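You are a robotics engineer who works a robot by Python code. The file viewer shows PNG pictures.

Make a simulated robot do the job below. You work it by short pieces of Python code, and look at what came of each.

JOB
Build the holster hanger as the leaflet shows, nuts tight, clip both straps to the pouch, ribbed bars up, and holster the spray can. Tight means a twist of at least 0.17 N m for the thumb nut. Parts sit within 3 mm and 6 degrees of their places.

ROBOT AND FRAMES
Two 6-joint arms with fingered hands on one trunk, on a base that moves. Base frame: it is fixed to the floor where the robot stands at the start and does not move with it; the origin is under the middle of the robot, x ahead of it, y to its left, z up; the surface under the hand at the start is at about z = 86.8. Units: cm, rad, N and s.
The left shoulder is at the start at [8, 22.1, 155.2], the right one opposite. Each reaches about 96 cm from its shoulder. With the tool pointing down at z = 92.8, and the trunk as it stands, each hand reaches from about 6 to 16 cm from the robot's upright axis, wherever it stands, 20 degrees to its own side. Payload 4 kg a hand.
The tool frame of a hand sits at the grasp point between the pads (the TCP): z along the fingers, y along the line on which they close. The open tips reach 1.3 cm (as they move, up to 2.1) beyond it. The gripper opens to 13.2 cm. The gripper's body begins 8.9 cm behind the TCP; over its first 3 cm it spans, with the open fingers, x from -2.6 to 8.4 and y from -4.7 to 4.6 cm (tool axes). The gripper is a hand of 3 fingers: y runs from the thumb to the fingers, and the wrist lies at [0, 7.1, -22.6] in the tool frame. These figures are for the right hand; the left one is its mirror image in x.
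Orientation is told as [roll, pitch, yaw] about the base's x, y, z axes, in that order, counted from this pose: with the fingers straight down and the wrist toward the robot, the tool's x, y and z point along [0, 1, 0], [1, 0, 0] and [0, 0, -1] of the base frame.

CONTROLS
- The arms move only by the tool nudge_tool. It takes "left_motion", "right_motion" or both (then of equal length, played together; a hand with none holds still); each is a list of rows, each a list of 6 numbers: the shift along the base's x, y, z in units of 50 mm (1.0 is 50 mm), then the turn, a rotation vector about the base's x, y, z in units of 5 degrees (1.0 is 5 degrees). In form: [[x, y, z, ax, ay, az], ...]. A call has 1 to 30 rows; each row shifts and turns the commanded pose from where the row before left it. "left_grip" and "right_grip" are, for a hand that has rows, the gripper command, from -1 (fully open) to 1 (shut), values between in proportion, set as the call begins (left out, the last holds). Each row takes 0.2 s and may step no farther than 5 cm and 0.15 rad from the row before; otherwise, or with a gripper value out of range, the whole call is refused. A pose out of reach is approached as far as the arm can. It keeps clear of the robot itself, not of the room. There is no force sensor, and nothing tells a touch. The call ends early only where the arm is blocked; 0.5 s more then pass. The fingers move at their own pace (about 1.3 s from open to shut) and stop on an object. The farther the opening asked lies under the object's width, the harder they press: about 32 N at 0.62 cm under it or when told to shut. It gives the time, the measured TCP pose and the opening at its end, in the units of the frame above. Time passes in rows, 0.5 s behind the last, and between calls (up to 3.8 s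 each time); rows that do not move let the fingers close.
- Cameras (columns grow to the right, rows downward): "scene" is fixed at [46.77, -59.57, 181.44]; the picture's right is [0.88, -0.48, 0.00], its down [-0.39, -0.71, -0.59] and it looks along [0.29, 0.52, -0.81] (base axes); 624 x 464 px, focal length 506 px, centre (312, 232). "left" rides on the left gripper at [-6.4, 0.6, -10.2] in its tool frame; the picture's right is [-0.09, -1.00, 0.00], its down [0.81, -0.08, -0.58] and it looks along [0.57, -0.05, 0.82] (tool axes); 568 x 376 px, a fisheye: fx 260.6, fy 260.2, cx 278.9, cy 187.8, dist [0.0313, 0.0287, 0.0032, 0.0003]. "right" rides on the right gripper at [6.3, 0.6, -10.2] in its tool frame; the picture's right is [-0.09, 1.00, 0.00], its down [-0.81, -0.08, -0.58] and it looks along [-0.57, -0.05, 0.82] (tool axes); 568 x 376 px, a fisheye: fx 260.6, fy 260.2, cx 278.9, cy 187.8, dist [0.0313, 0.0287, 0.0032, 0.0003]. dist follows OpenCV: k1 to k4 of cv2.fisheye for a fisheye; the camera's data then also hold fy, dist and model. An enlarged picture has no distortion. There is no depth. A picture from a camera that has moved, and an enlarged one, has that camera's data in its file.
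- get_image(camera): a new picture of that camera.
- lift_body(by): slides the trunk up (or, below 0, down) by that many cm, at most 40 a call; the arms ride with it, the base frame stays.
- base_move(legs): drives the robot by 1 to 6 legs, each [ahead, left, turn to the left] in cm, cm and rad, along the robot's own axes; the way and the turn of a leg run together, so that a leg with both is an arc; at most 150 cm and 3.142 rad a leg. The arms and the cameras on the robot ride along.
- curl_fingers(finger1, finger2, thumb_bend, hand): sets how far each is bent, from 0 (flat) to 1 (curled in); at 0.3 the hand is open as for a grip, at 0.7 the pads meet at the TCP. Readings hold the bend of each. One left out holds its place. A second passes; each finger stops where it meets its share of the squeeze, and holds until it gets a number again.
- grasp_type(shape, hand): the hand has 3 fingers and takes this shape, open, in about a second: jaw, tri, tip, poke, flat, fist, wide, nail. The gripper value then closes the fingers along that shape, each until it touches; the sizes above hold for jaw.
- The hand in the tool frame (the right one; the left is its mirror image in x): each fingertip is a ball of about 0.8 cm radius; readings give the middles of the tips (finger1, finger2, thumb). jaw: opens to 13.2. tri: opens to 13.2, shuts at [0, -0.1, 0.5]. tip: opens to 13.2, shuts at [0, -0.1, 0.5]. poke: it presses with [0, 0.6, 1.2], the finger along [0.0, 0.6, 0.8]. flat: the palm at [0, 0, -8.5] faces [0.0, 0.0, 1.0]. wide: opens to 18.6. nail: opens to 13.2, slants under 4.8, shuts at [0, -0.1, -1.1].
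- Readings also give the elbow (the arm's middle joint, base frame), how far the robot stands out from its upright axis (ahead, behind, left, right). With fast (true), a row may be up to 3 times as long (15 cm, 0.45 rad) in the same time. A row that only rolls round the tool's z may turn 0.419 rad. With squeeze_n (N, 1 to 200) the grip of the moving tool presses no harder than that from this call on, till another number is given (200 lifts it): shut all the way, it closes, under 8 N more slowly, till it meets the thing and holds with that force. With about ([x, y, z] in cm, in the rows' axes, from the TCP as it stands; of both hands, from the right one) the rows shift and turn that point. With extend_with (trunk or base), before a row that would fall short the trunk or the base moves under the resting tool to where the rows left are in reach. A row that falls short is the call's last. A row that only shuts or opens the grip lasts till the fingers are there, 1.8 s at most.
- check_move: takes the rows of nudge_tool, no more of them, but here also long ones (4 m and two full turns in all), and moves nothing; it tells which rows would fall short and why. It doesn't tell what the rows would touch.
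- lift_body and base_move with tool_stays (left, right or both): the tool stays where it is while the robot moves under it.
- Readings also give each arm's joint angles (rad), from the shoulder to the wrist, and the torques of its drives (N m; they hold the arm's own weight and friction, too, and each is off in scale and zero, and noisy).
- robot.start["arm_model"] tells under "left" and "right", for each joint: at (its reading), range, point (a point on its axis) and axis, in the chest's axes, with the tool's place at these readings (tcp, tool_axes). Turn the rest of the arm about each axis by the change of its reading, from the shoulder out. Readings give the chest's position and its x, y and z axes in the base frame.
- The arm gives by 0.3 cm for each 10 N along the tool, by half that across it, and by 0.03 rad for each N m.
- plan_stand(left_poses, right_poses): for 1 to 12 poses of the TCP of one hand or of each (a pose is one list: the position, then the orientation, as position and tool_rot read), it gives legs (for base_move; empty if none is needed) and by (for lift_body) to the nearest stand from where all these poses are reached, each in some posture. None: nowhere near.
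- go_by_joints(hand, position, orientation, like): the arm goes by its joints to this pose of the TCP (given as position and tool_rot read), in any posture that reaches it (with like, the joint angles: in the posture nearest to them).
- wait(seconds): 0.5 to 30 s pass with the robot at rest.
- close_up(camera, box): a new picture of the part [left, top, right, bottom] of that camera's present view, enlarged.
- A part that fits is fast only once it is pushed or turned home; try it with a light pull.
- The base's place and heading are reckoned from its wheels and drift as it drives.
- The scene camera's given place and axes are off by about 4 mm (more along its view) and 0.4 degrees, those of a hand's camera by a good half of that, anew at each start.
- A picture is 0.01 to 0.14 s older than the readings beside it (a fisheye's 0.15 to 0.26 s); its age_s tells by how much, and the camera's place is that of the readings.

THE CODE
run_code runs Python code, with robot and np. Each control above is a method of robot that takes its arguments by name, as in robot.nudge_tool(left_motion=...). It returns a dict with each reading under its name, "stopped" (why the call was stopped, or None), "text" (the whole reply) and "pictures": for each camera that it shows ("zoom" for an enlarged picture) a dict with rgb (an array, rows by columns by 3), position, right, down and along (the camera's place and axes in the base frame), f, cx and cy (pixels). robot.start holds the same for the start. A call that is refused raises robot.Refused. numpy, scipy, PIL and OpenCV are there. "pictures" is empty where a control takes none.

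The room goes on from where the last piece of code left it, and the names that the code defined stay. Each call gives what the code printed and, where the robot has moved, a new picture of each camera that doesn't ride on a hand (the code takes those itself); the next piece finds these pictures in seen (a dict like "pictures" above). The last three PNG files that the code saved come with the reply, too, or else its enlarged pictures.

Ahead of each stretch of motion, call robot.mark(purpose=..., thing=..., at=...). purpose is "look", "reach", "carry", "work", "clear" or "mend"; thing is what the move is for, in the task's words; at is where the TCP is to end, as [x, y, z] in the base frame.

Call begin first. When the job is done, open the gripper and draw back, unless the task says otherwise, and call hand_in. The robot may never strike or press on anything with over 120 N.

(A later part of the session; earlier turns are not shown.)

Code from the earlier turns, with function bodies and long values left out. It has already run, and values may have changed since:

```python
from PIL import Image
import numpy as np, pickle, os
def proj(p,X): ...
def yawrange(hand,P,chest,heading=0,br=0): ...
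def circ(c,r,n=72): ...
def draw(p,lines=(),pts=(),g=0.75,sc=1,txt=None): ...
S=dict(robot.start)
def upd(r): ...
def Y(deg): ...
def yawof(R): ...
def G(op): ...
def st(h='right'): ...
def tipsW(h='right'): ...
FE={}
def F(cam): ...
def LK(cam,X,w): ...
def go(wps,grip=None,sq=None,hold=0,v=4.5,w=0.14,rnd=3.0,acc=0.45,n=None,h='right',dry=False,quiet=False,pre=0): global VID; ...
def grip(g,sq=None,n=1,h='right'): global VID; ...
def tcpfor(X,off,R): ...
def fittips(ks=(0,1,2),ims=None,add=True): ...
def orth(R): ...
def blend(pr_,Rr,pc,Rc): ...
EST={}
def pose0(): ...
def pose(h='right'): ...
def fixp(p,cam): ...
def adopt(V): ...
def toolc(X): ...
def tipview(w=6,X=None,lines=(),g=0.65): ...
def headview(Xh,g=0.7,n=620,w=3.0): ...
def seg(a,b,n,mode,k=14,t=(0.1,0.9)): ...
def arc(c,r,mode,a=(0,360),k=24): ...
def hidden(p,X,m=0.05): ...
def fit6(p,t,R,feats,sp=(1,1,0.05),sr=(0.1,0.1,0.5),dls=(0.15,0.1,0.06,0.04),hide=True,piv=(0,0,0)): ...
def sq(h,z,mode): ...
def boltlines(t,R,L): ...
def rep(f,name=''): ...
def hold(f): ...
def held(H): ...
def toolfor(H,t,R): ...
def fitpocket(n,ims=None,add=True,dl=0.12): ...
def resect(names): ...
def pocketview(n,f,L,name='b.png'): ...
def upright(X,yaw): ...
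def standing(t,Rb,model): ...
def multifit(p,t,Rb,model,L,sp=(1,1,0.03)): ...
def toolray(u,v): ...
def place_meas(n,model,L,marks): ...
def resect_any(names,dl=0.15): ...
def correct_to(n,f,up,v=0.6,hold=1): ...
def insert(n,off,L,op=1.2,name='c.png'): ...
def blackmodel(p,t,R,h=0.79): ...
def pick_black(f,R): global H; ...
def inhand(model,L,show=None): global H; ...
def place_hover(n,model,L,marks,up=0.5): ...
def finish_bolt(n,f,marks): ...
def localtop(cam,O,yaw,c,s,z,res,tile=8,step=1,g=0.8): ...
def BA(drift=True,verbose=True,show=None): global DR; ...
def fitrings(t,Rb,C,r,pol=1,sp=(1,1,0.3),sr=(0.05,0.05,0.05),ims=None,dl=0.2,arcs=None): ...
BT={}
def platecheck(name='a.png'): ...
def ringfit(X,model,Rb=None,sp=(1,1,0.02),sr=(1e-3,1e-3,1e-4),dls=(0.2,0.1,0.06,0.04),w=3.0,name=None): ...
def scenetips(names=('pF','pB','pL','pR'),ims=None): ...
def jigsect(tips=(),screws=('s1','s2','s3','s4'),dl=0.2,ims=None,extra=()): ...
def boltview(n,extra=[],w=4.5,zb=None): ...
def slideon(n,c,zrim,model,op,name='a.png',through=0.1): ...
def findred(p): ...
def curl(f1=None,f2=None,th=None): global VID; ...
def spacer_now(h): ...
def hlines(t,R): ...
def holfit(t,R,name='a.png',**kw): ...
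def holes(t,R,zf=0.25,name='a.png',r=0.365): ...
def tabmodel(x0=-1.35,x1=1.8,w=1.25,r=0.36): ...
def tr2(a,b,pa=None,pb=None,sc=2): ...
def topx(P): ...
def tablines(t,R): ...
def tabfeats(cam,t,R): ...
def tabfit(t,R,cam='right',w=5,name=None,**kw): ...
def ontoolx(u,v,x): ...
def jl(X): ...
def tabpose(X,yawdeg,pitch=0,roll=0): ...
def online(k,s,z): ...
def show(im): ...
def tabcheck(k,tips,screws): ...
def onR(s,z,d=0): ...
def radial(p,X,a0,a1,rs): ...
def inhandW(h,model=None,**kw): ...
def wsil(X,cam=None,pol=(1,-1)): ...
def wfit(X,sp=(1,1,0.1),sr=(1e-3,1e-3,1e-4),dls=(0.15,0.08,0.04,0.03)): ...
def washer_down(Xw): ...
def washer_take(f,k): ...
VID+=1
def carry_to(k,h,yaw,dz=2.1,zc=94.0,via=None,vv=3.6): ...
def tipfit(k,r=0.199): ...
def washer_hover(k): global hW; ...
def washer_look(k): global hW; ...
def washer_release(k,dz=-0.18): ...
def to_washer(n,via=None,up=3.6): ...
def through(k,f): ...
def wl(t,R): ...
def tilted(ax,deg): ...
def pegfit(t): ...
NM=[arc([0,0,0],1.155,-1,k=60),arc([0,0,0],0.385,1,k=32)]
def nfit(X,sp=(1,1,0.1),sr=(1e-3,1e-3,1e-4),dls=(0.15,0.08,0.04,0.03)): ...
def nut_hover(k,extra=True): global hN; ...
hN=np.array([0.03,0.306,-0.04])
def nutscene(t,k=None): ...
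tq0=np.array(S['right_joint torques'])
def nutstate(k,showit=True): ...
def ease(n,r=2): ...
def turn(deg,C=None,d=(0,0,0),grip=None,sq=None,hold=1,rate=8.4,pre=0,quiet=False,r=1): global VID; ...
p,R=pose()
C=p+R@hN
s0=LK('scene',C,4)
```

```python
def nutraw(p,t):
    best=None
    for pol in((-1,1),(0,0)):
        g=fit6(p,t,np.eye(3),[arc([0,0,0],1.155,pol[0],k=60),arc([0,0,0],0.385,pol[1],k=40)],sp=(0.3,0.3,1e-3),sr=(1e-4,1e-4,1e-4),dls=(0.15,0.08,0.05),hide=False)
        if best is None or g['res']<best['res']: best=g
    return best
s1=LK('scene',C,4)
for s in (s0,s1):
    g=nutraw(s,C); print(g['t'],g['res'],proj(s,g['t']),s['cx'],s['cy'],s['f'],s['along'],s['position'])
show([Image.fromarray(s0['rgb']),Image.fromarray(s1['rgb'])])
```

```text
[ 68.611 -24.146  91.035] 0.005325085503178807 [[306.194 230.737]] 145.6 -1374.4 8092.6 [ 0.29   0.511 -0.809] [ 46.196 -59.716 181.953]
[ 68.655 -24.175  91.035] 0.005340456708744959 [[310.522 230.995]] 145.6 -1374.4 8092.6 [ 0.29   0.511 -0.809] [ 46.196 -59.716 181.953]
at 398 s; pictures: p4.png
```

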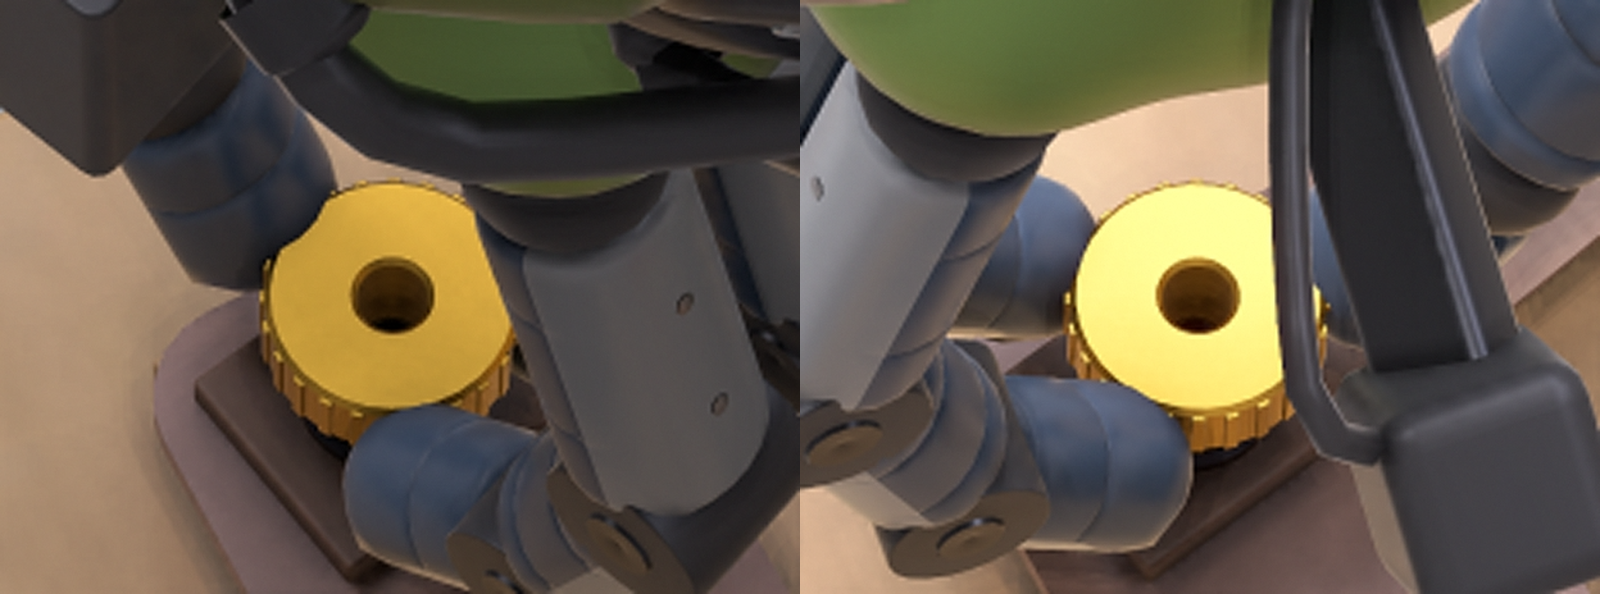

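```python
for k in('pL','pR','pB','pF'):
    for cz in(158.5,156,153,150,146):
        print(k,cz,yawrange('right',BT[k]+[0,0,0.9],[14.63,10.93,cz],0.344))
show([draw(LK('scene',BT['pL']+[2,0,-0.5],12),[],g=0.7,sc=2),draw(LK('scene',BT['pR']+[2,0,-0.5],12),[],g=0.7,sc=2)])
```

```text
pL 158.5 ######|###xxx|x#####|#######
pL 156 ######|##xxxx|xx####|#######
pL 153 ######|#xxxxx|xxx###|#######
pL 150 ######|#xxxxx|xxx###|#######
pL 146 ######|xxxxxx|xxxx##|####x##
pR 158.5 ######|......|..####|###x###
pR 156 ######|##....|######|###x###
pR 153 ######|######|######|###x###
pR 150 ######|#xxxxx|x#####|###x###
pR 146 #####x|xxxxxx|xx####|###x###
pB 158.5 ######|######|######|####x##
pB 156 ######|##xxxx|x#####|####x##
pB 153 ######|#xxxxx|xx####|####x##
pB 150 ######|xxxxxx|xx####|####x##
pB 146 #####x|xxxxxx|xxx###|####x##
pF 158.5 ######|#xxxxx|x#####|###x###
pF 156 ######|xxxxxx|x#####|###x###
pF 153 #####x|xxxxxx|xx####|###x###
pF 150 #####x|xxxxxx|xxx###|###x###
pF 146 ####xx|xxxxxx|xxx###|###x###
at 398 s; pictures: p5.png
```

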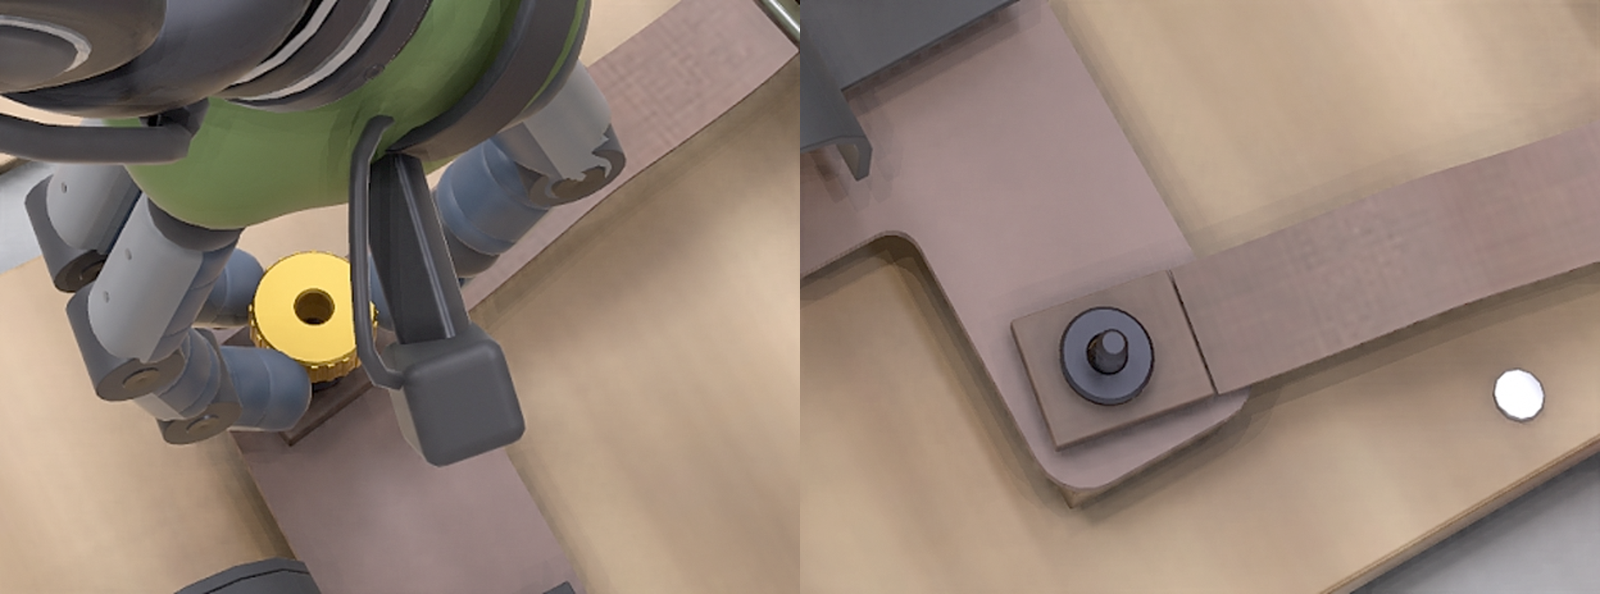

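```python
robot.mark(purpose='work',thing='thumb nut',at=[68.4,-24.0,90.95])
p,R=pose(); Cc=p+R@[0,0.3,0]
turn(140,C=Cc,d=(0,0,0.12),grip=G(2.9),sq=200,pre=2)
st()
s2=LK('scene',C,4); g=nutraw(s2,C); print(g['t'],g['res'],proj(s2,g['t']))
t=nutstate('pL')
```

```text
t=403.4 [ 68.494 -23.976  90.983] yaw -50.0 open 2.89 tq [0.27, 14.65, -0.21, 6.4, 0.16, -0.86, -0.14] q [0.815, 0.34, 0.0, 1.025, 0.283, -2.005, 0.431] chest 158.41
t=403.4 [ 68.494 -23.976  90.983] rpy [  0.17   0.   -50.02] open 2.89 tips [[1.21, 2.33, 0.52], [-1.19, 2.32, 0.61], [0.01, -2.39, 0.39]] bend [0.61, 0.61, 0.61] chest [14.71, 10.98, 158.41]
[ 68.573 -24.221  91.035] 0.004852546267485271 [[306.612 237.146]]
   pF [-0.009 -0.008] res 0.002
   pR [ 0.016 -0.011] res 0.007
   s3 [0.002 0.03 ] res 0.007
   s4 [0.039 0.03 ] res 0.009
jigsect [0.149 0.315 0.07 ] [-0.37  0.06  0.03] res [0.007 0.01  0.015 0.021]
hand: bottom-tip [ 0.257  0.376 -0.511]
scene [ 0.16   0.311 -0.511] 0.0144
at 403 s; pictures: scene, p6.png
```

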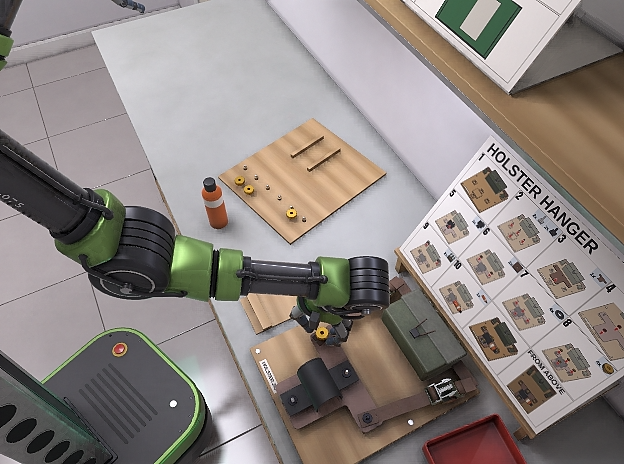

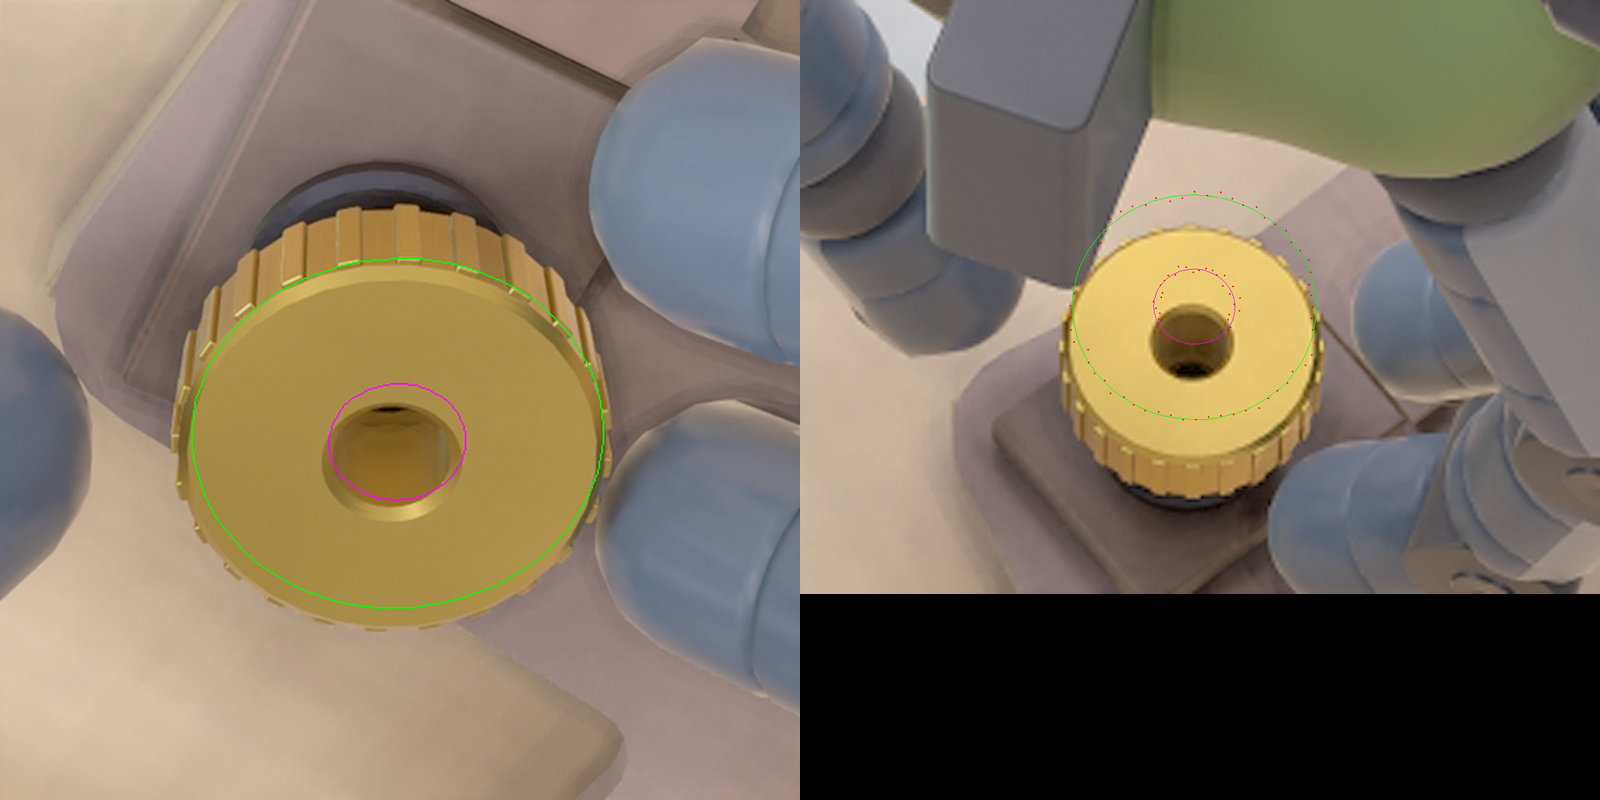

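```python
def nutz(k,z0,showit=False):
    """nut top height from the fixed camera, the nut taken to be on the bolt's axis"""
    X=np.r_[BT[k][:2],z0]; p=LK('scene',X,4); g=nutraw(p,X); d=X-p['position']; u=d[:2]/np.linalg.norm(d[:2]); e=(g['t']-X)[:2]
    z=z0+(e@u)*abs(d[2])/np.linalg.norm(d[:2]); side=e@[-u[1],u[0]]
    print('nut z %.3f side %.3f res %.4f'%(z,side,g['res']))
    return z,draw(p,[circ(g['t'],1.155),circ(g['t'],0.385)],[g['E']],g=0.6,sc=2)
def nutsee(k,z,sz=0.1):
    EST[S['time_s']][1]=EST[S['time_s']][0]
    f=nfit(np.r_[BT[k][:2],z],sp=(1,1,sz),sr=(1e-3,1e-3,1e-4),dls=(0.25,0.15,0.08,0.04,0.03)); t=f['t']; o=toolc(t)
    print('hand: nut-bolt',t-np.r_[BT[k][:2],z],'in tool',o,'res %.4f'%f['res'])
    return o,draw(LK('right',t-[0,0,0.4],4.5),[circ(t,1.155),circ(t,0.385)],g=0.6)
z,i1=nutz('pL',91.04); o,i2=nutsee('pL',z); show([i1,i2]); print(pose()[0],S['right_position'])
```

```text
nut z 91.055 side 0.044 res 0.0051
hand: nut-bolt [0.085 0.127 0.092] in tool [ 0.055  0.24  -0.164] res 0.0065
[ 68.494 -23.976  90.983] [68.55, -24.04, 91.0]
at 403 s; pictures: p7.png
```

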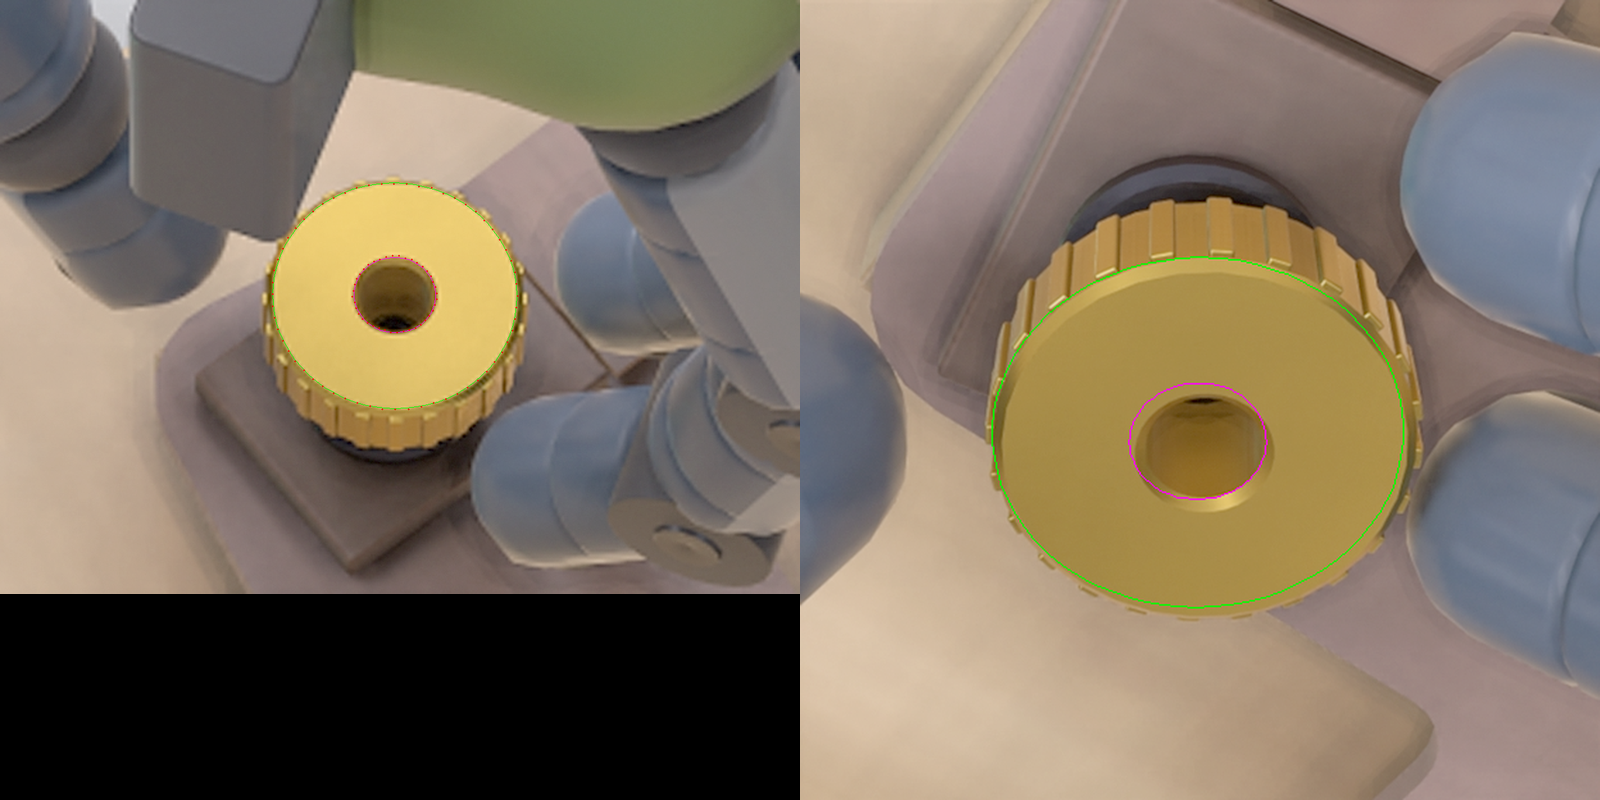

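```python
p,R=pose(); Cc=p+R@[0,0.27,0]
turn(-150,C=Cc,d=(0,0,-0.06),grip=1,sq=10,pre=3)
st()
z,i1=nutz('pL',91.04); o,i2=nutsee('pL',z); show([i1,i2])
```

```text
t=409.1 [ 68.653 -24.381  90.934] yaw 160.7 open 1.72 tq [0.36, 9.42, -0.4, 7.44, -0.02, 0.76, -0.11] q [0.773, -0.042, 0.0, 1.511, 0.091, -0.775, 3.007] chest 158.51
t=409.1 [ 68.653 -24.381  90.934] rpy [ -0.23  -0.06 160.66] open 1.72 tips [[1.15, 1.62, 0.48], [-1.24, 1.58, 0.4], [0.08, -1.59, 0.28]] bend [0.66, 0.65, 0.65] chest [14.76, 11.12, 158.51]
nut z 91.117 side 0.080 res 0.0043
hand: nut-bolt [-0.142  0.041 -0.066] in tool [-0.098  0.235 -0.116] res 0.0060
at 409 s; pictures: scene, p8.png
```

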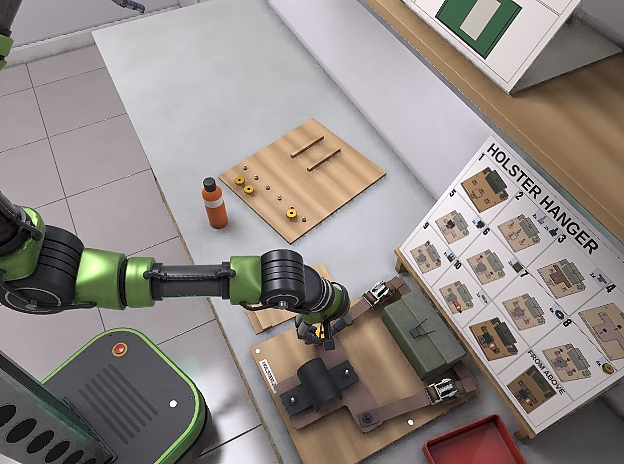

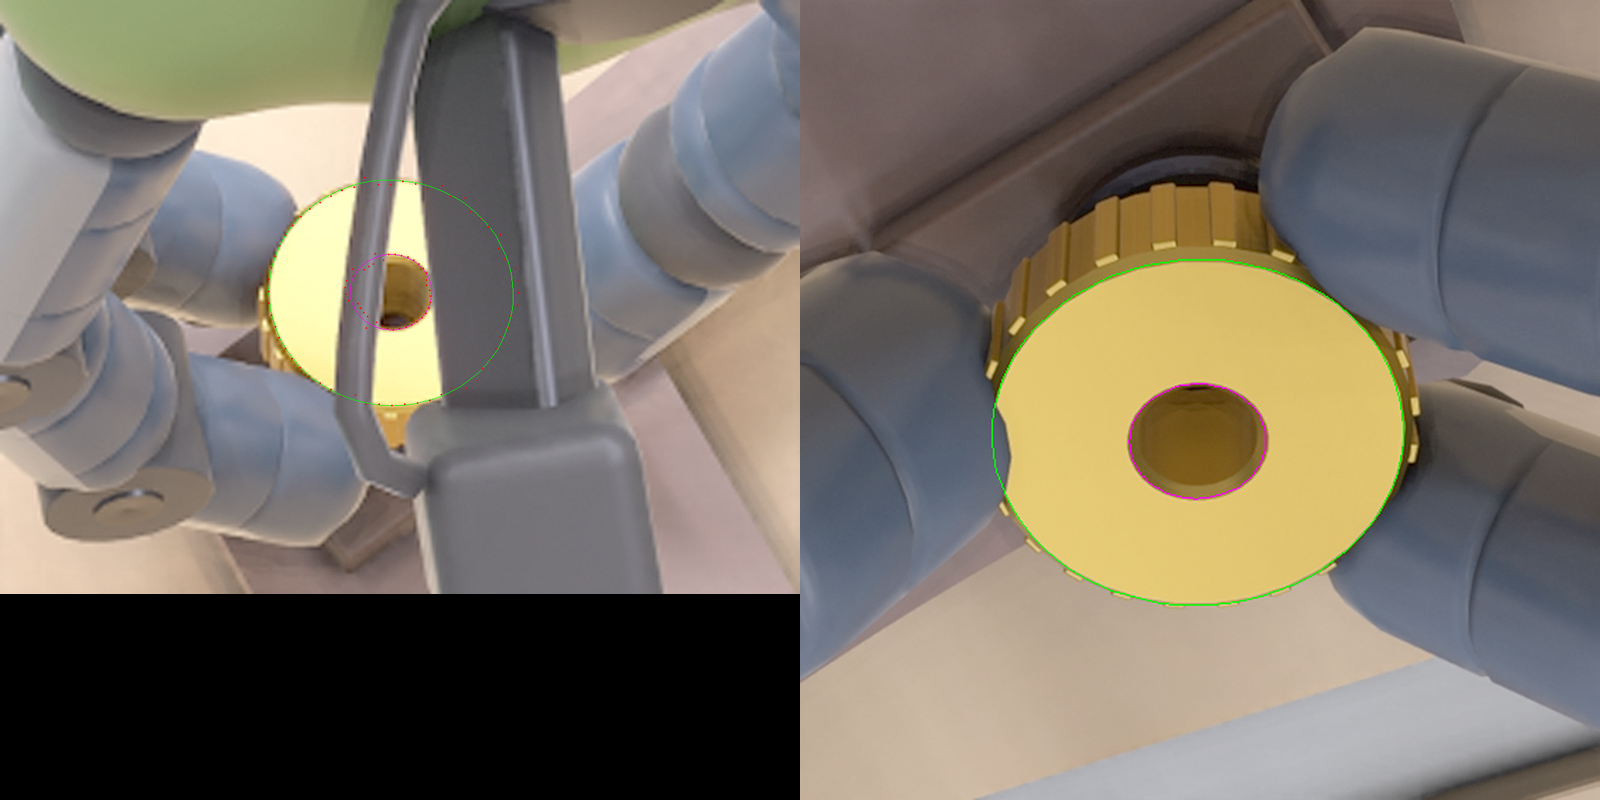

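```python
p,R=pose(); Cc=p+R@[0,0.27,0]
turn(147,C=Cc,d=(0,0,0.03),grip=G(2.9),sq=200,pre=2)
z,i1=nutz('pL',91.04); o,i2=nutsee('pL',z); show([i1,i2]); st()
```

```text
t=414.7 [ 68.392 -23.913  91.051] yaw -53.0 open 2.93 tq [0.27, 14.53, -1.22, 5.59, 0.1, -0.82, -0.17] q [0.822, 0.332, 0.0, 1.038, 0.311, -1.993, 0.478] chest 158.47
nut z 90.937 side 0.052 res 0.0050
hand: nut-bolt [-0.06   0.085  0.118] in tool [-0.03   0.295 -0.005] res 0.0044
t=414.7 [ 68.392 -23.913  91.051] rpy [  0.34   0.   -53.  ] open 2.93 tips [[1.14, 2.2, 0.53], [-1.24, 2.31, 0.52], [0.06, -2.25, 0.36]] bend [0.61, 0.61, 0.61] chest [14.65, 10.94, 158.47]
at 415 s; pictures: scene, p9.png
```

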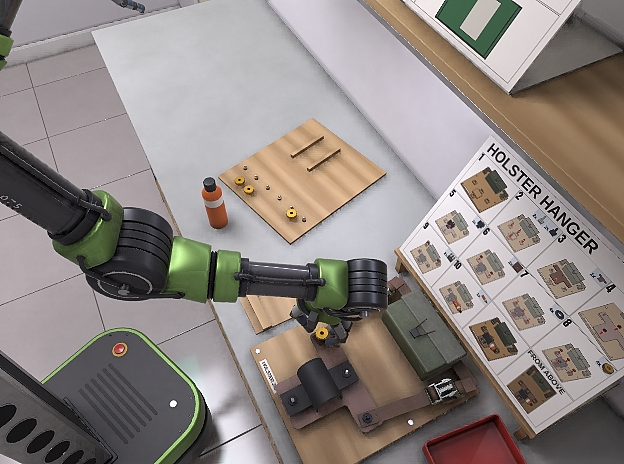

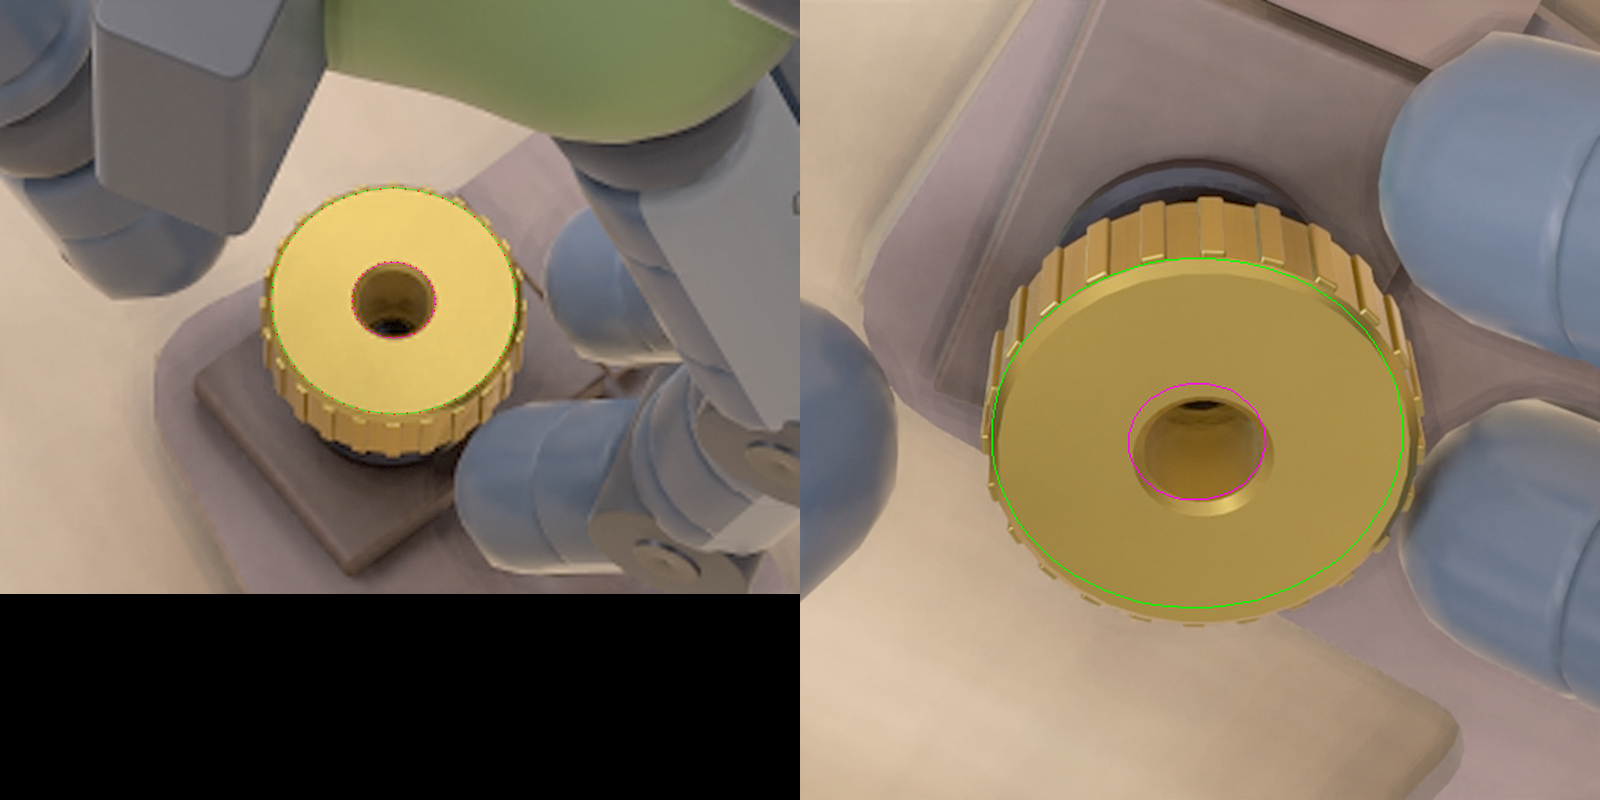

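```python
pl=F('left'); print(pl['position'],pl['along'],proj(pl,BT['pL']))
show(Image.fromarray(pl['rgb']))
```

```text
[ 61.62  46.59 129.76] [ 0.51   0.787 -0.347] [[1018.159 -586.962]]
at 415 s; pictures: p10.png
```

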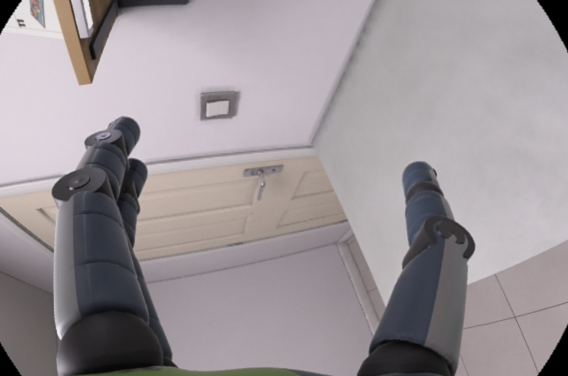

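```python
p,R=pose(); AX=p+R@[-0.08,0.3,0]; th=np.array(S['right_fingertips'][2]); print(AX,th)
R1=Y(-64); u=-R1[:,1]   # from the axis toward the thumb
TH=np.array([0.03,-2.28,0.37])
tp=np.r_[AX[:2]+0.8*u[:2],0]-R1@TH; tp[2]=p[2]+0.97
robot.mark(purpose='work',thing='thumb nut',at=tp.tolist())
tqa=np.array(S['right_joint torques'])
go([(p+[0,0,1.7],Y(-58)),(np.r_[tp[:2],p[2]+1.7],R1),(tp,R1)],v=[1.0,1.0,0.35],rnd=0.5,hold=1)
print(np.array(S['right_joint torques'])-tqa); st()
X=np.r_[BT['pL'][:2],90.95]; T=tipsW()[2]
show([draw(LK('right',X+[0,0,0.3],5),[circ(X,1.155),circ(T+[0,0,-0.8],0.05)],g=0.6),draw(LK('scene',X,5),[circ(X,1.155),circ(T+[0,0,-0.8],0.05)],g=0.6,sc=2)])
```

```text
[ 68.509 -24.201  91.051] [ 0.06 -2.25  0.36]
rows 8 margin -0.0 can 31.5 every row is in reach
t=416.6 at [ 69.178 -25.509  92.312] err [0.047 0.035 0.291] rot err [0.13 0.21 0.27] yaw -63.7 open 3.02 chest z 158.67
[ 1.   -1.27  0.33 -0.89 -0.36  1.46  0.01]
t=416.6 [ 69.178 -25.509  92.312] rpy [ -0.06   0.23 -63.66] open 3.02 tips [[1.14, 2.2, 0.53], [-1.24, 2.31, 0.52], [0.05, -2.35, 0.43]] bend [0.61, 0.61, 0.6] chest [14.54, 11.07, 158.67]
at 417 s; pictures: scene, p11.png
```

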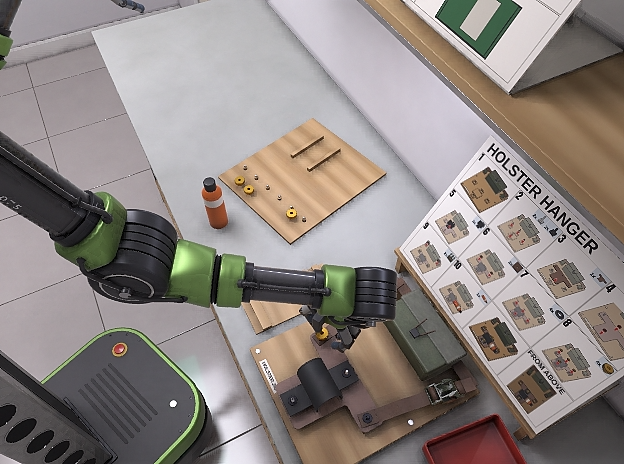

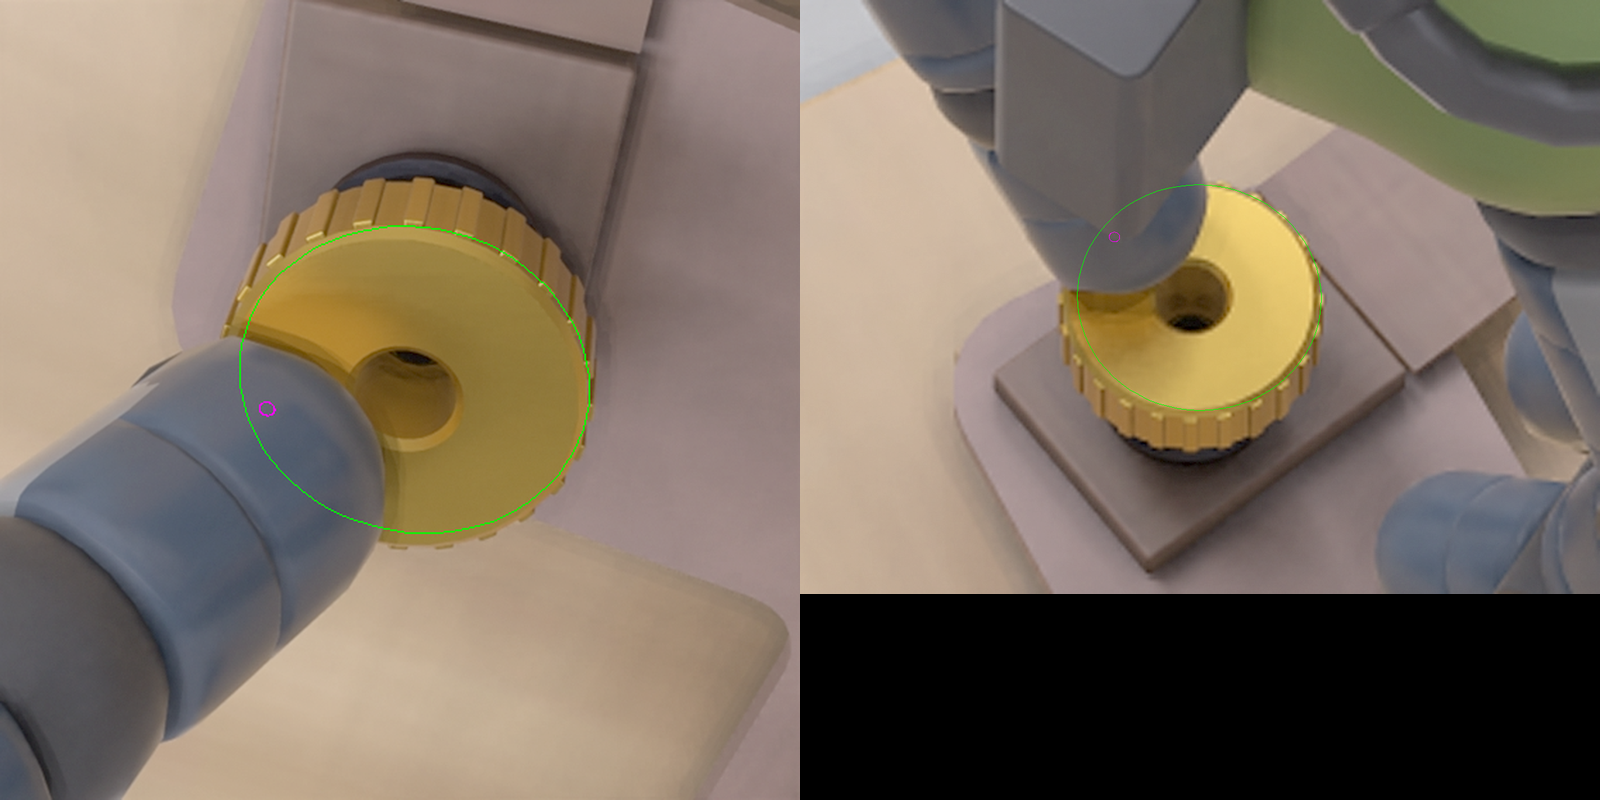

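```python
def orbit(A,T,turns,r=0.88,dz=0.0,per=11.5,nmax=30,hold=0):
    """carry the point T clockwise round the vertical through A"""
    global VID
    e=(np.array(T)-A)[:2]; r0=np.linalg.norm(e); a0=np.arctan2(e[1],e[0]); n=min(nmax-hold,int(round(turns*per))+1)
    s=np.r_[0,np.cumsum(ease(n,1))]; a=a0-2*np.pi*turns*s; rr=r0+(r-r0)*np.clip(s*turns*4,0,1)
    P=np.c_[rr*np.cos(a),rr*np.sin(a),dz*s]; rows=np.c_[np.diff(P,axis=0)/5,np.zeros((n,3))]; rows=np.r_[rows,np.zeros((hold,6))]
    ck=robot.check_move(right_motion=rows.tolist())['text'].split('\n')[0]; assert 'every row' in ck,ck
    upd(robot.nudge_tool(right_motion=rows.tolist())); VID+=1
    print('t=%.1f'%S['time_s'],pose()[0],'open',S['right_opening'],'tq',S['right_joint torques'],'chest',S['chest position'][2],'thumb',S['right_fingertips'][2])
    return P[-1]
def nutin(X,w=3.8,sz=0.02):
    """nut top in the hand camera; the bore's rim and the chamfer's two edges"""
    p=LK('right',X,w); best=None
    for ro in (1.155,):
        for pol in((0,0),):
            g=fit6(p,X,np.eye(3),[arc([0,0,0],0.385,0,k=48),arc([0,0,0.07],1.22,0,k=48)][:1],sp=(1,1,sz),sr=(1e-4,1e-4,1e-4),dls=(0.12,0.08,0.04,0.03))
            if best is None or g['res']<best['res']: best=g
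    best['im']=draw(p,[circ(best['t'],1.155),circ(best['t'],0.385)],[best['E']],g=0.6); return best
X=np.r_[BT['pL'][:2],90.97]; g=nutin(X+R1@[-0.12,-0.04,0]); print(g['t']-X,g['res']); T=tipsW()[2]; print('thumb-axis',T-g['t'],np.linalg.norm((T-g['t'])[:2])); show(g['im'])
```

```text
[-0.118  0.082  0.   ] 0.007478471748692994
thumb-axis [-0.306  0.791  0.92 ] 0.8486216795430306
at 417 s; pictures: p0.png
```

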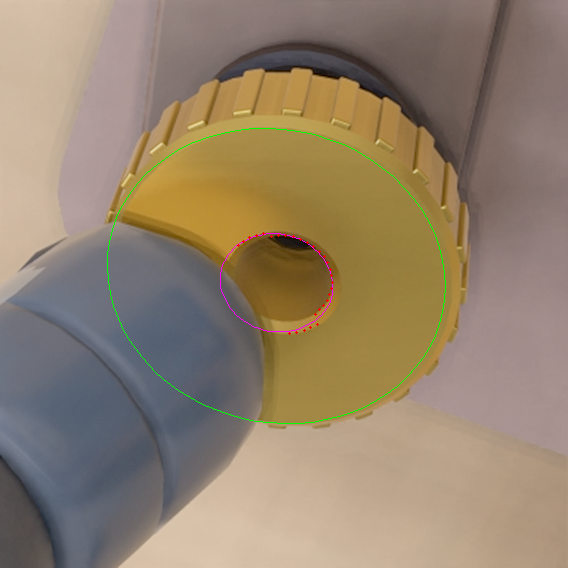

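```python
A=g['t']+R1@[0,0.05,0]
e=orbit(A,T,2.5,r=0.9,dz=-0.08)
X=np.r_[BT['pL'][:2],90.9]; T=tipsW()[2]; print(T-A)
z,i1=nutz('pL',90.85)
show([draw(LK('right',X+[0,0,0.3],5),[circ(X,1.155),circ(T+[0,0,-0.9],0.05)],g=0.6),i1])
```

```text
t=423.3 [ 70.003 -27.227  92.25 ] open 2.87 tq [0.61, 13.36, -1.04, 5.31, -0.39, 0.65, -0.17] chest 158.52 thumb [0.08, -2.09, 0.3]
[ 0.647 -1.097  0.992]
nut z 90.745 side -0.097 res 0.0144
at 423 s; pictures: scene, p1.png
```

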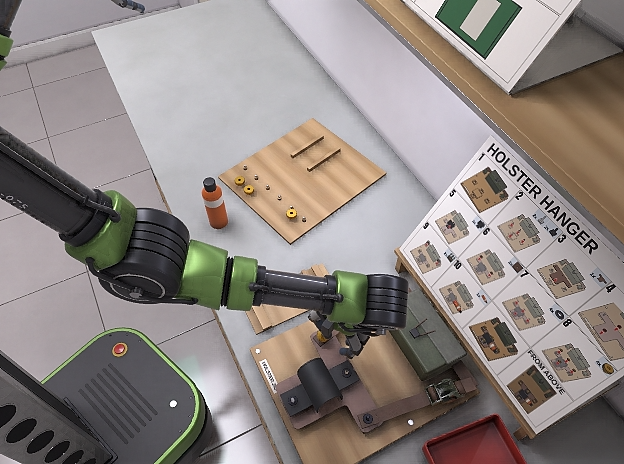

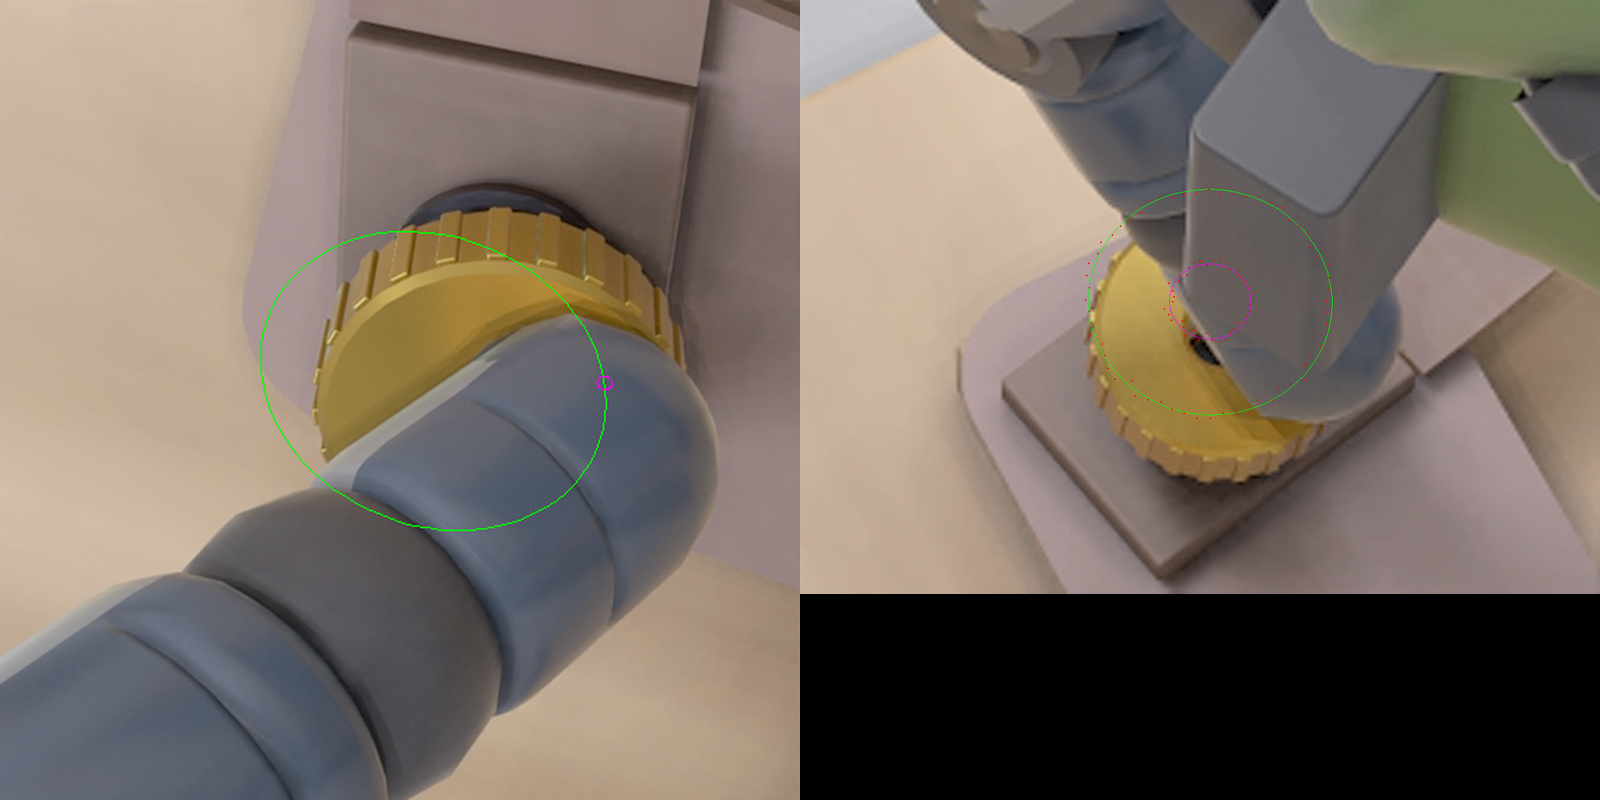

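```python
X=np.r_[BT['pL'][:2],90.6]
a=LK('scene',X,4); b=LK('right',X,4.5)
L=[circ(np.r_[BT['pL'][:2],89.17],0.84),circ(np.r_[BT['pL'][:2],91.0],1.155)]
show([draw(a,L,g=0.6,sc=2),draw(b,L,g=0.6)])
print(NM); print([k for k in FE])
```

```text
[(array([[ 1.155,  0.   ,  0.   ],
       [ 1.149,  0.121,  0.   ],
       [ 1.13 ,  0.24 ,  0.   ],
       [ 1.098,  0.357,  0.   ],
       [ 1.055,  0.47 ,  0.   ],
       [ 1.   ,  0.577,  0.   ],
       [ 0.934,  0.679,  0.   ],
       [ 0.858,  0.773,  0.   ],
       [ 0.773,  0.858,  0.   ],
       [ 0.679,  0.934,  0.   ],
       [ 0.578,  1.   ,  0.   ],
       [ 0.47 ,  1.055,  0.   ],
       [ 0.357,  1.098,  0.   ],
       [ 0.24 ,  1.13 ,  0.   ],
       [ 0.121,  1.149,  0.   ],
       [ 0.   ,  1.155,  0.   ],
       [-0.121,  1.149,  0.   ],
       [-0.24 ,  1.13 ,  0.   ],
       [-0.357,  1.098,  0.   ],
       [-0.47 ,  1.055,  0.   ],
       [-0.577,  1.   ,  0.   ],
       [-0.679,  0.934,  0.   ],
       [-0.773,  0.858,  0.   ],
       [-0.858,  0.773,  0.   ],
       [-0.934,  0.679,  0.   ],
       [-1.   ,  0.577,  0.   ],
       [-1.055,  0.47 ,  0.   ],
       [-1.098,  0.357,  0.   ],
       [-1.13 ,  0.24 ,  0.   ],
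       [-1.149,  0.121,  0.   ],
       [-1.155,  0.   ,  0.   ],
       [-1.149, -0.121,  0.   ],
       [-1.13 , -0.24 ,  0.   ],
       [-1.098, -0.357,  0.   ],
       [-1.055, -0.47 ,  0.   ],
       [-1.   , -0.578,  0.   ],
       [-0.934, -0.679,  0.   ],
       [-0.858, -0.773,  0.   ],
       [-0.773, -0.858,  0.   ],
       [-0.679, -0.934,  0.   ],
       [-0.578, -1.   ,  0.   ],
       [-0.47 , -1.055,  0.   ],
       [-0.357, -1.098,  0.   ],
       [-0.24 , -1.13 ,  0.   ],
       [-0.121, -1.149,  0.   ],
       [-0.   , -1.155,  0.   ],
       [ 0.121, -1.149,  0.   ],
       [ 0.24 , -1.13 ,  0.   ],
       [ 0.357, -1.098,  0.   ],
       [ 0.47 , -1.055,  0.   ],
       [ 0.578, -1.   ,  0.   ],
       [ 0.679, -0.934,  0.   ],
       [ 0.773, -0.858,  0.   ],
       [ 0.858, -0.773,  0.   ],
       [ 0.934, -0.679,  0.   ],
       [ 1.   , -0.578,  0.   ],
       [ 1.055, -0.47 ,  0.   ],
       [ 1.098, -0.357,  0.   ],
       [ 1.13 , -0.24 ,  0.   ],
       [ 1.149, -0.121,  0.   ]]), array([[ 1.   ,  0.   ,  0.   ],
       [ 0.995,  0.105,  0.   ],
       [ 0.978,  0.208,  0.   ],
       [ 0.951,  0.309,  0.   ],
       [ 0.914,  0.407,  0.   ],
       [ 0.866,  0.5  ,  0.   ],
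       [ 0.809,  0.588,  0.   ],
       [ 0.743,  0.669,  0.   ],
       [ 0.669,  0.743,  0.   ],
       [ 0.588,  0.809,  0.   ],
       [ 0.5  ,  0.866,  0.   ],
       [ 0.407,  0.914,  0.   ],
       [ 0.309,  0.951,  0.   ],
       [ 0.208,  0.978,  0.   ],
       [ 0.105,  0.995,  0.   ],
       [ 0.   ,  1.   ,  0.   ],
       [-0.105,  0.995,  0.   ],
       [-0.208,  0.978,  0.   ],
       [-0.309,  0.951,  0.   ],
       [-0.407,  0.914,  0.   ],
       [-0.5  ,  0.866,  0.   ],
       [-0.588,  0.809,  0.   ],
       [-0.669,  0.743,  0.   ],
       [-0.743,  0.669,  0.   ],
       [-0.809,  0.588,  0.   ],
       [-0.866,  0.5  ,  0.   ],
       [-0.914,  0.407,  0.   ],
       [-0.951,  0.309,  0.   ],
       [-0.978,  0.208,  0.   ],
       [-0.995,  0.105,  0.   ],
       [-1.   ,  0.   ,  0.   ],
       [-0.995, -0.105,  0.   ],
       [-0.978, -0.208,  0.   ],
       [-0.951, -0.309,  0.   ],
       [-0.914, -0.407,  0.   ],
       [-0.866, -0.5  ,  0.   ],
       [-0.809, -0.588,  0.   ],
       [-0.743, -0.669,  0.   ],
       [-0.669, -0.743,  0.   ],
       [-0.588, -0.809,  0.   ],
       [-0.5  , -0.866,  0.   ],
       [-0.407, -0.914,  0.   ],
       [-0.309, -0.951,  0.   ],
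       [-0.208, -0.978,  0.   ],
       [-0.105, -0.995,  0.   ],
       [-0.   , -1.   ,  0.   ],
       [ 0.105, -0.995,  0.   ],
       [ 0.208, -0.978,  0.   ],
       [ 0.309, -0.951,  0.   ],
       [ 0.407, -0.914,  0.   ],
       [ 0.5  , -0.866,  0.   ],
       [ 0.588, -0.809,  0.   ],
       [ 0.669, -0.743,  0.   ],
       [ 0.743, -0.669,  0.   ],
       [ 0.809, -0.588,  0.   ],
       [ 0.866, -0.5  ,  0.   ],
       [ 0.914, -0.407,  0.   ],
       [ 0.951, -0.309,  0.   ],
       [ 0.978, -0.208,  0.   ],
       [ 0.995, -0.105,  0.   ]]), -1), (array([[ 0.385,  0.   ,  0.   ],
       [ 0.378,  0.075,  0.   ],
       [ 0.356,  0.147,  0.   ],
       [ 0.32 ,  0.214,  0.   ],
       [ 0.272,  0.272,  0.   ],
       [ 0.214,  0.32 ,  0.   ],
       [ 0.147,  0.356,  0.   ],
       [ 0.075,  0.378,  0.   ],
       [ 0.   ,  0.385,  0.   ],
       [-0.075,  0.378,  0.   ],
       [-0.147,  0.356,  0.   ],
       [-0.214,  0.32 ,  0.   ],
       [-0.272,  0.272,  0.   ],
       [-0.32 ,  0.214,  0.   ],
       [-0.356,  0.147,  0.   ],
       [-0.378,  0.075,  0.   ],
       [-0.385,  0.   ,  0.   ],
       [-0.378, -0.075,  0.   ],
       [-0.356, -0.147,  0.   ],
       [-0.32 , -0.214,  0.   ],
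       [-0.272, -0.272,  0.   ],
       [-0.214, -0.32 ,  0.   ],
       [-0.147, -0.356,  0.   ],
       [-0.075, -0.378,  0.   ],
       [-0.   , -0.385,  0.   ],
       [ 0.075, -0.378,  0.   ],
       [ 0.147, -0.356,  0.   ],
       [ 0.214, -0.32 ,  0.   ],
       [ 0.272, -0.272,  0.   ],
       [ 0.32 , -0.214,  0.   ],
       [ 0.356, -0.147,  0.   ],
       [ 0.378, -0.075,  0.   ]]), array([[ 1.   ,  0.   ,  0.   ],
       [ 0.981,  0.195,  0.   ],
       [ 0.924,  0.383,  0.   ],
       [ 0.831,  0.556,  0.   ],
       [ 0.707,  0.707,  0.   ],
       [ 0.556,  0.831,  0.   ],
       [ 0.383,  0.924,  0.   ],
       [ 0.195,  0.981,  0.   ],
       [ 0.   ,  1.   ,  0.   ],
       [-0.195,  0.981,  0.   ],
       [-0.383,  0.924,  0.   ],
       [-0.556,  0.831,  0.   ],
       [-0.707,  0.707,  0.   ],
       [-0.831,  0.556,  0.   ],
       [-0.924,  0.383,  0.   ],
       [-0.981,  0.195,  0.   ],
       [-1.   ,  0.   ,  0.   ],
       [-0.981, -0.195,  0.   ],
       [-0.924, -0.383,  0.   ],
       [-0.831, -0.556,  0.   ],
       [-0.707, -0.707,  0.   ],
       [-0.556, -0.831,  0.   ],
       [-0.383, -0.924,  0.   ],
       [-0.195, -0.981,  0.   ],
       [-0.   , -1.   ,  0.   ],
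       [ 0.195, -0.981,  0.   ],
       [ 0.383, -0.924,  0.   ],
       [ 0.556, -0.831,  0.   ],
       [ 0.707, -0.707,  0.   ],
       [ 0.831, -0.556,  0.   ],
       [ 0.924, -0.383,  0.   ],
       [ 0.981, -0.195,  0.   ]]), 1)]
['s1', 's2', 's3', 'pL', 'pB', 'pF', 'pR', 'h1', 'n1', 'n2', 's4', 'sp1', 'tS1', 'w1', 'w2', 'w3', 'w4', 'h2', 'h3', 'h4', 'n3', 'n4', 'sp2', 'tS2', 'hB1', 'hB2', 'hS1', 'hS2']
at 423 s; pictures: p2.png
```

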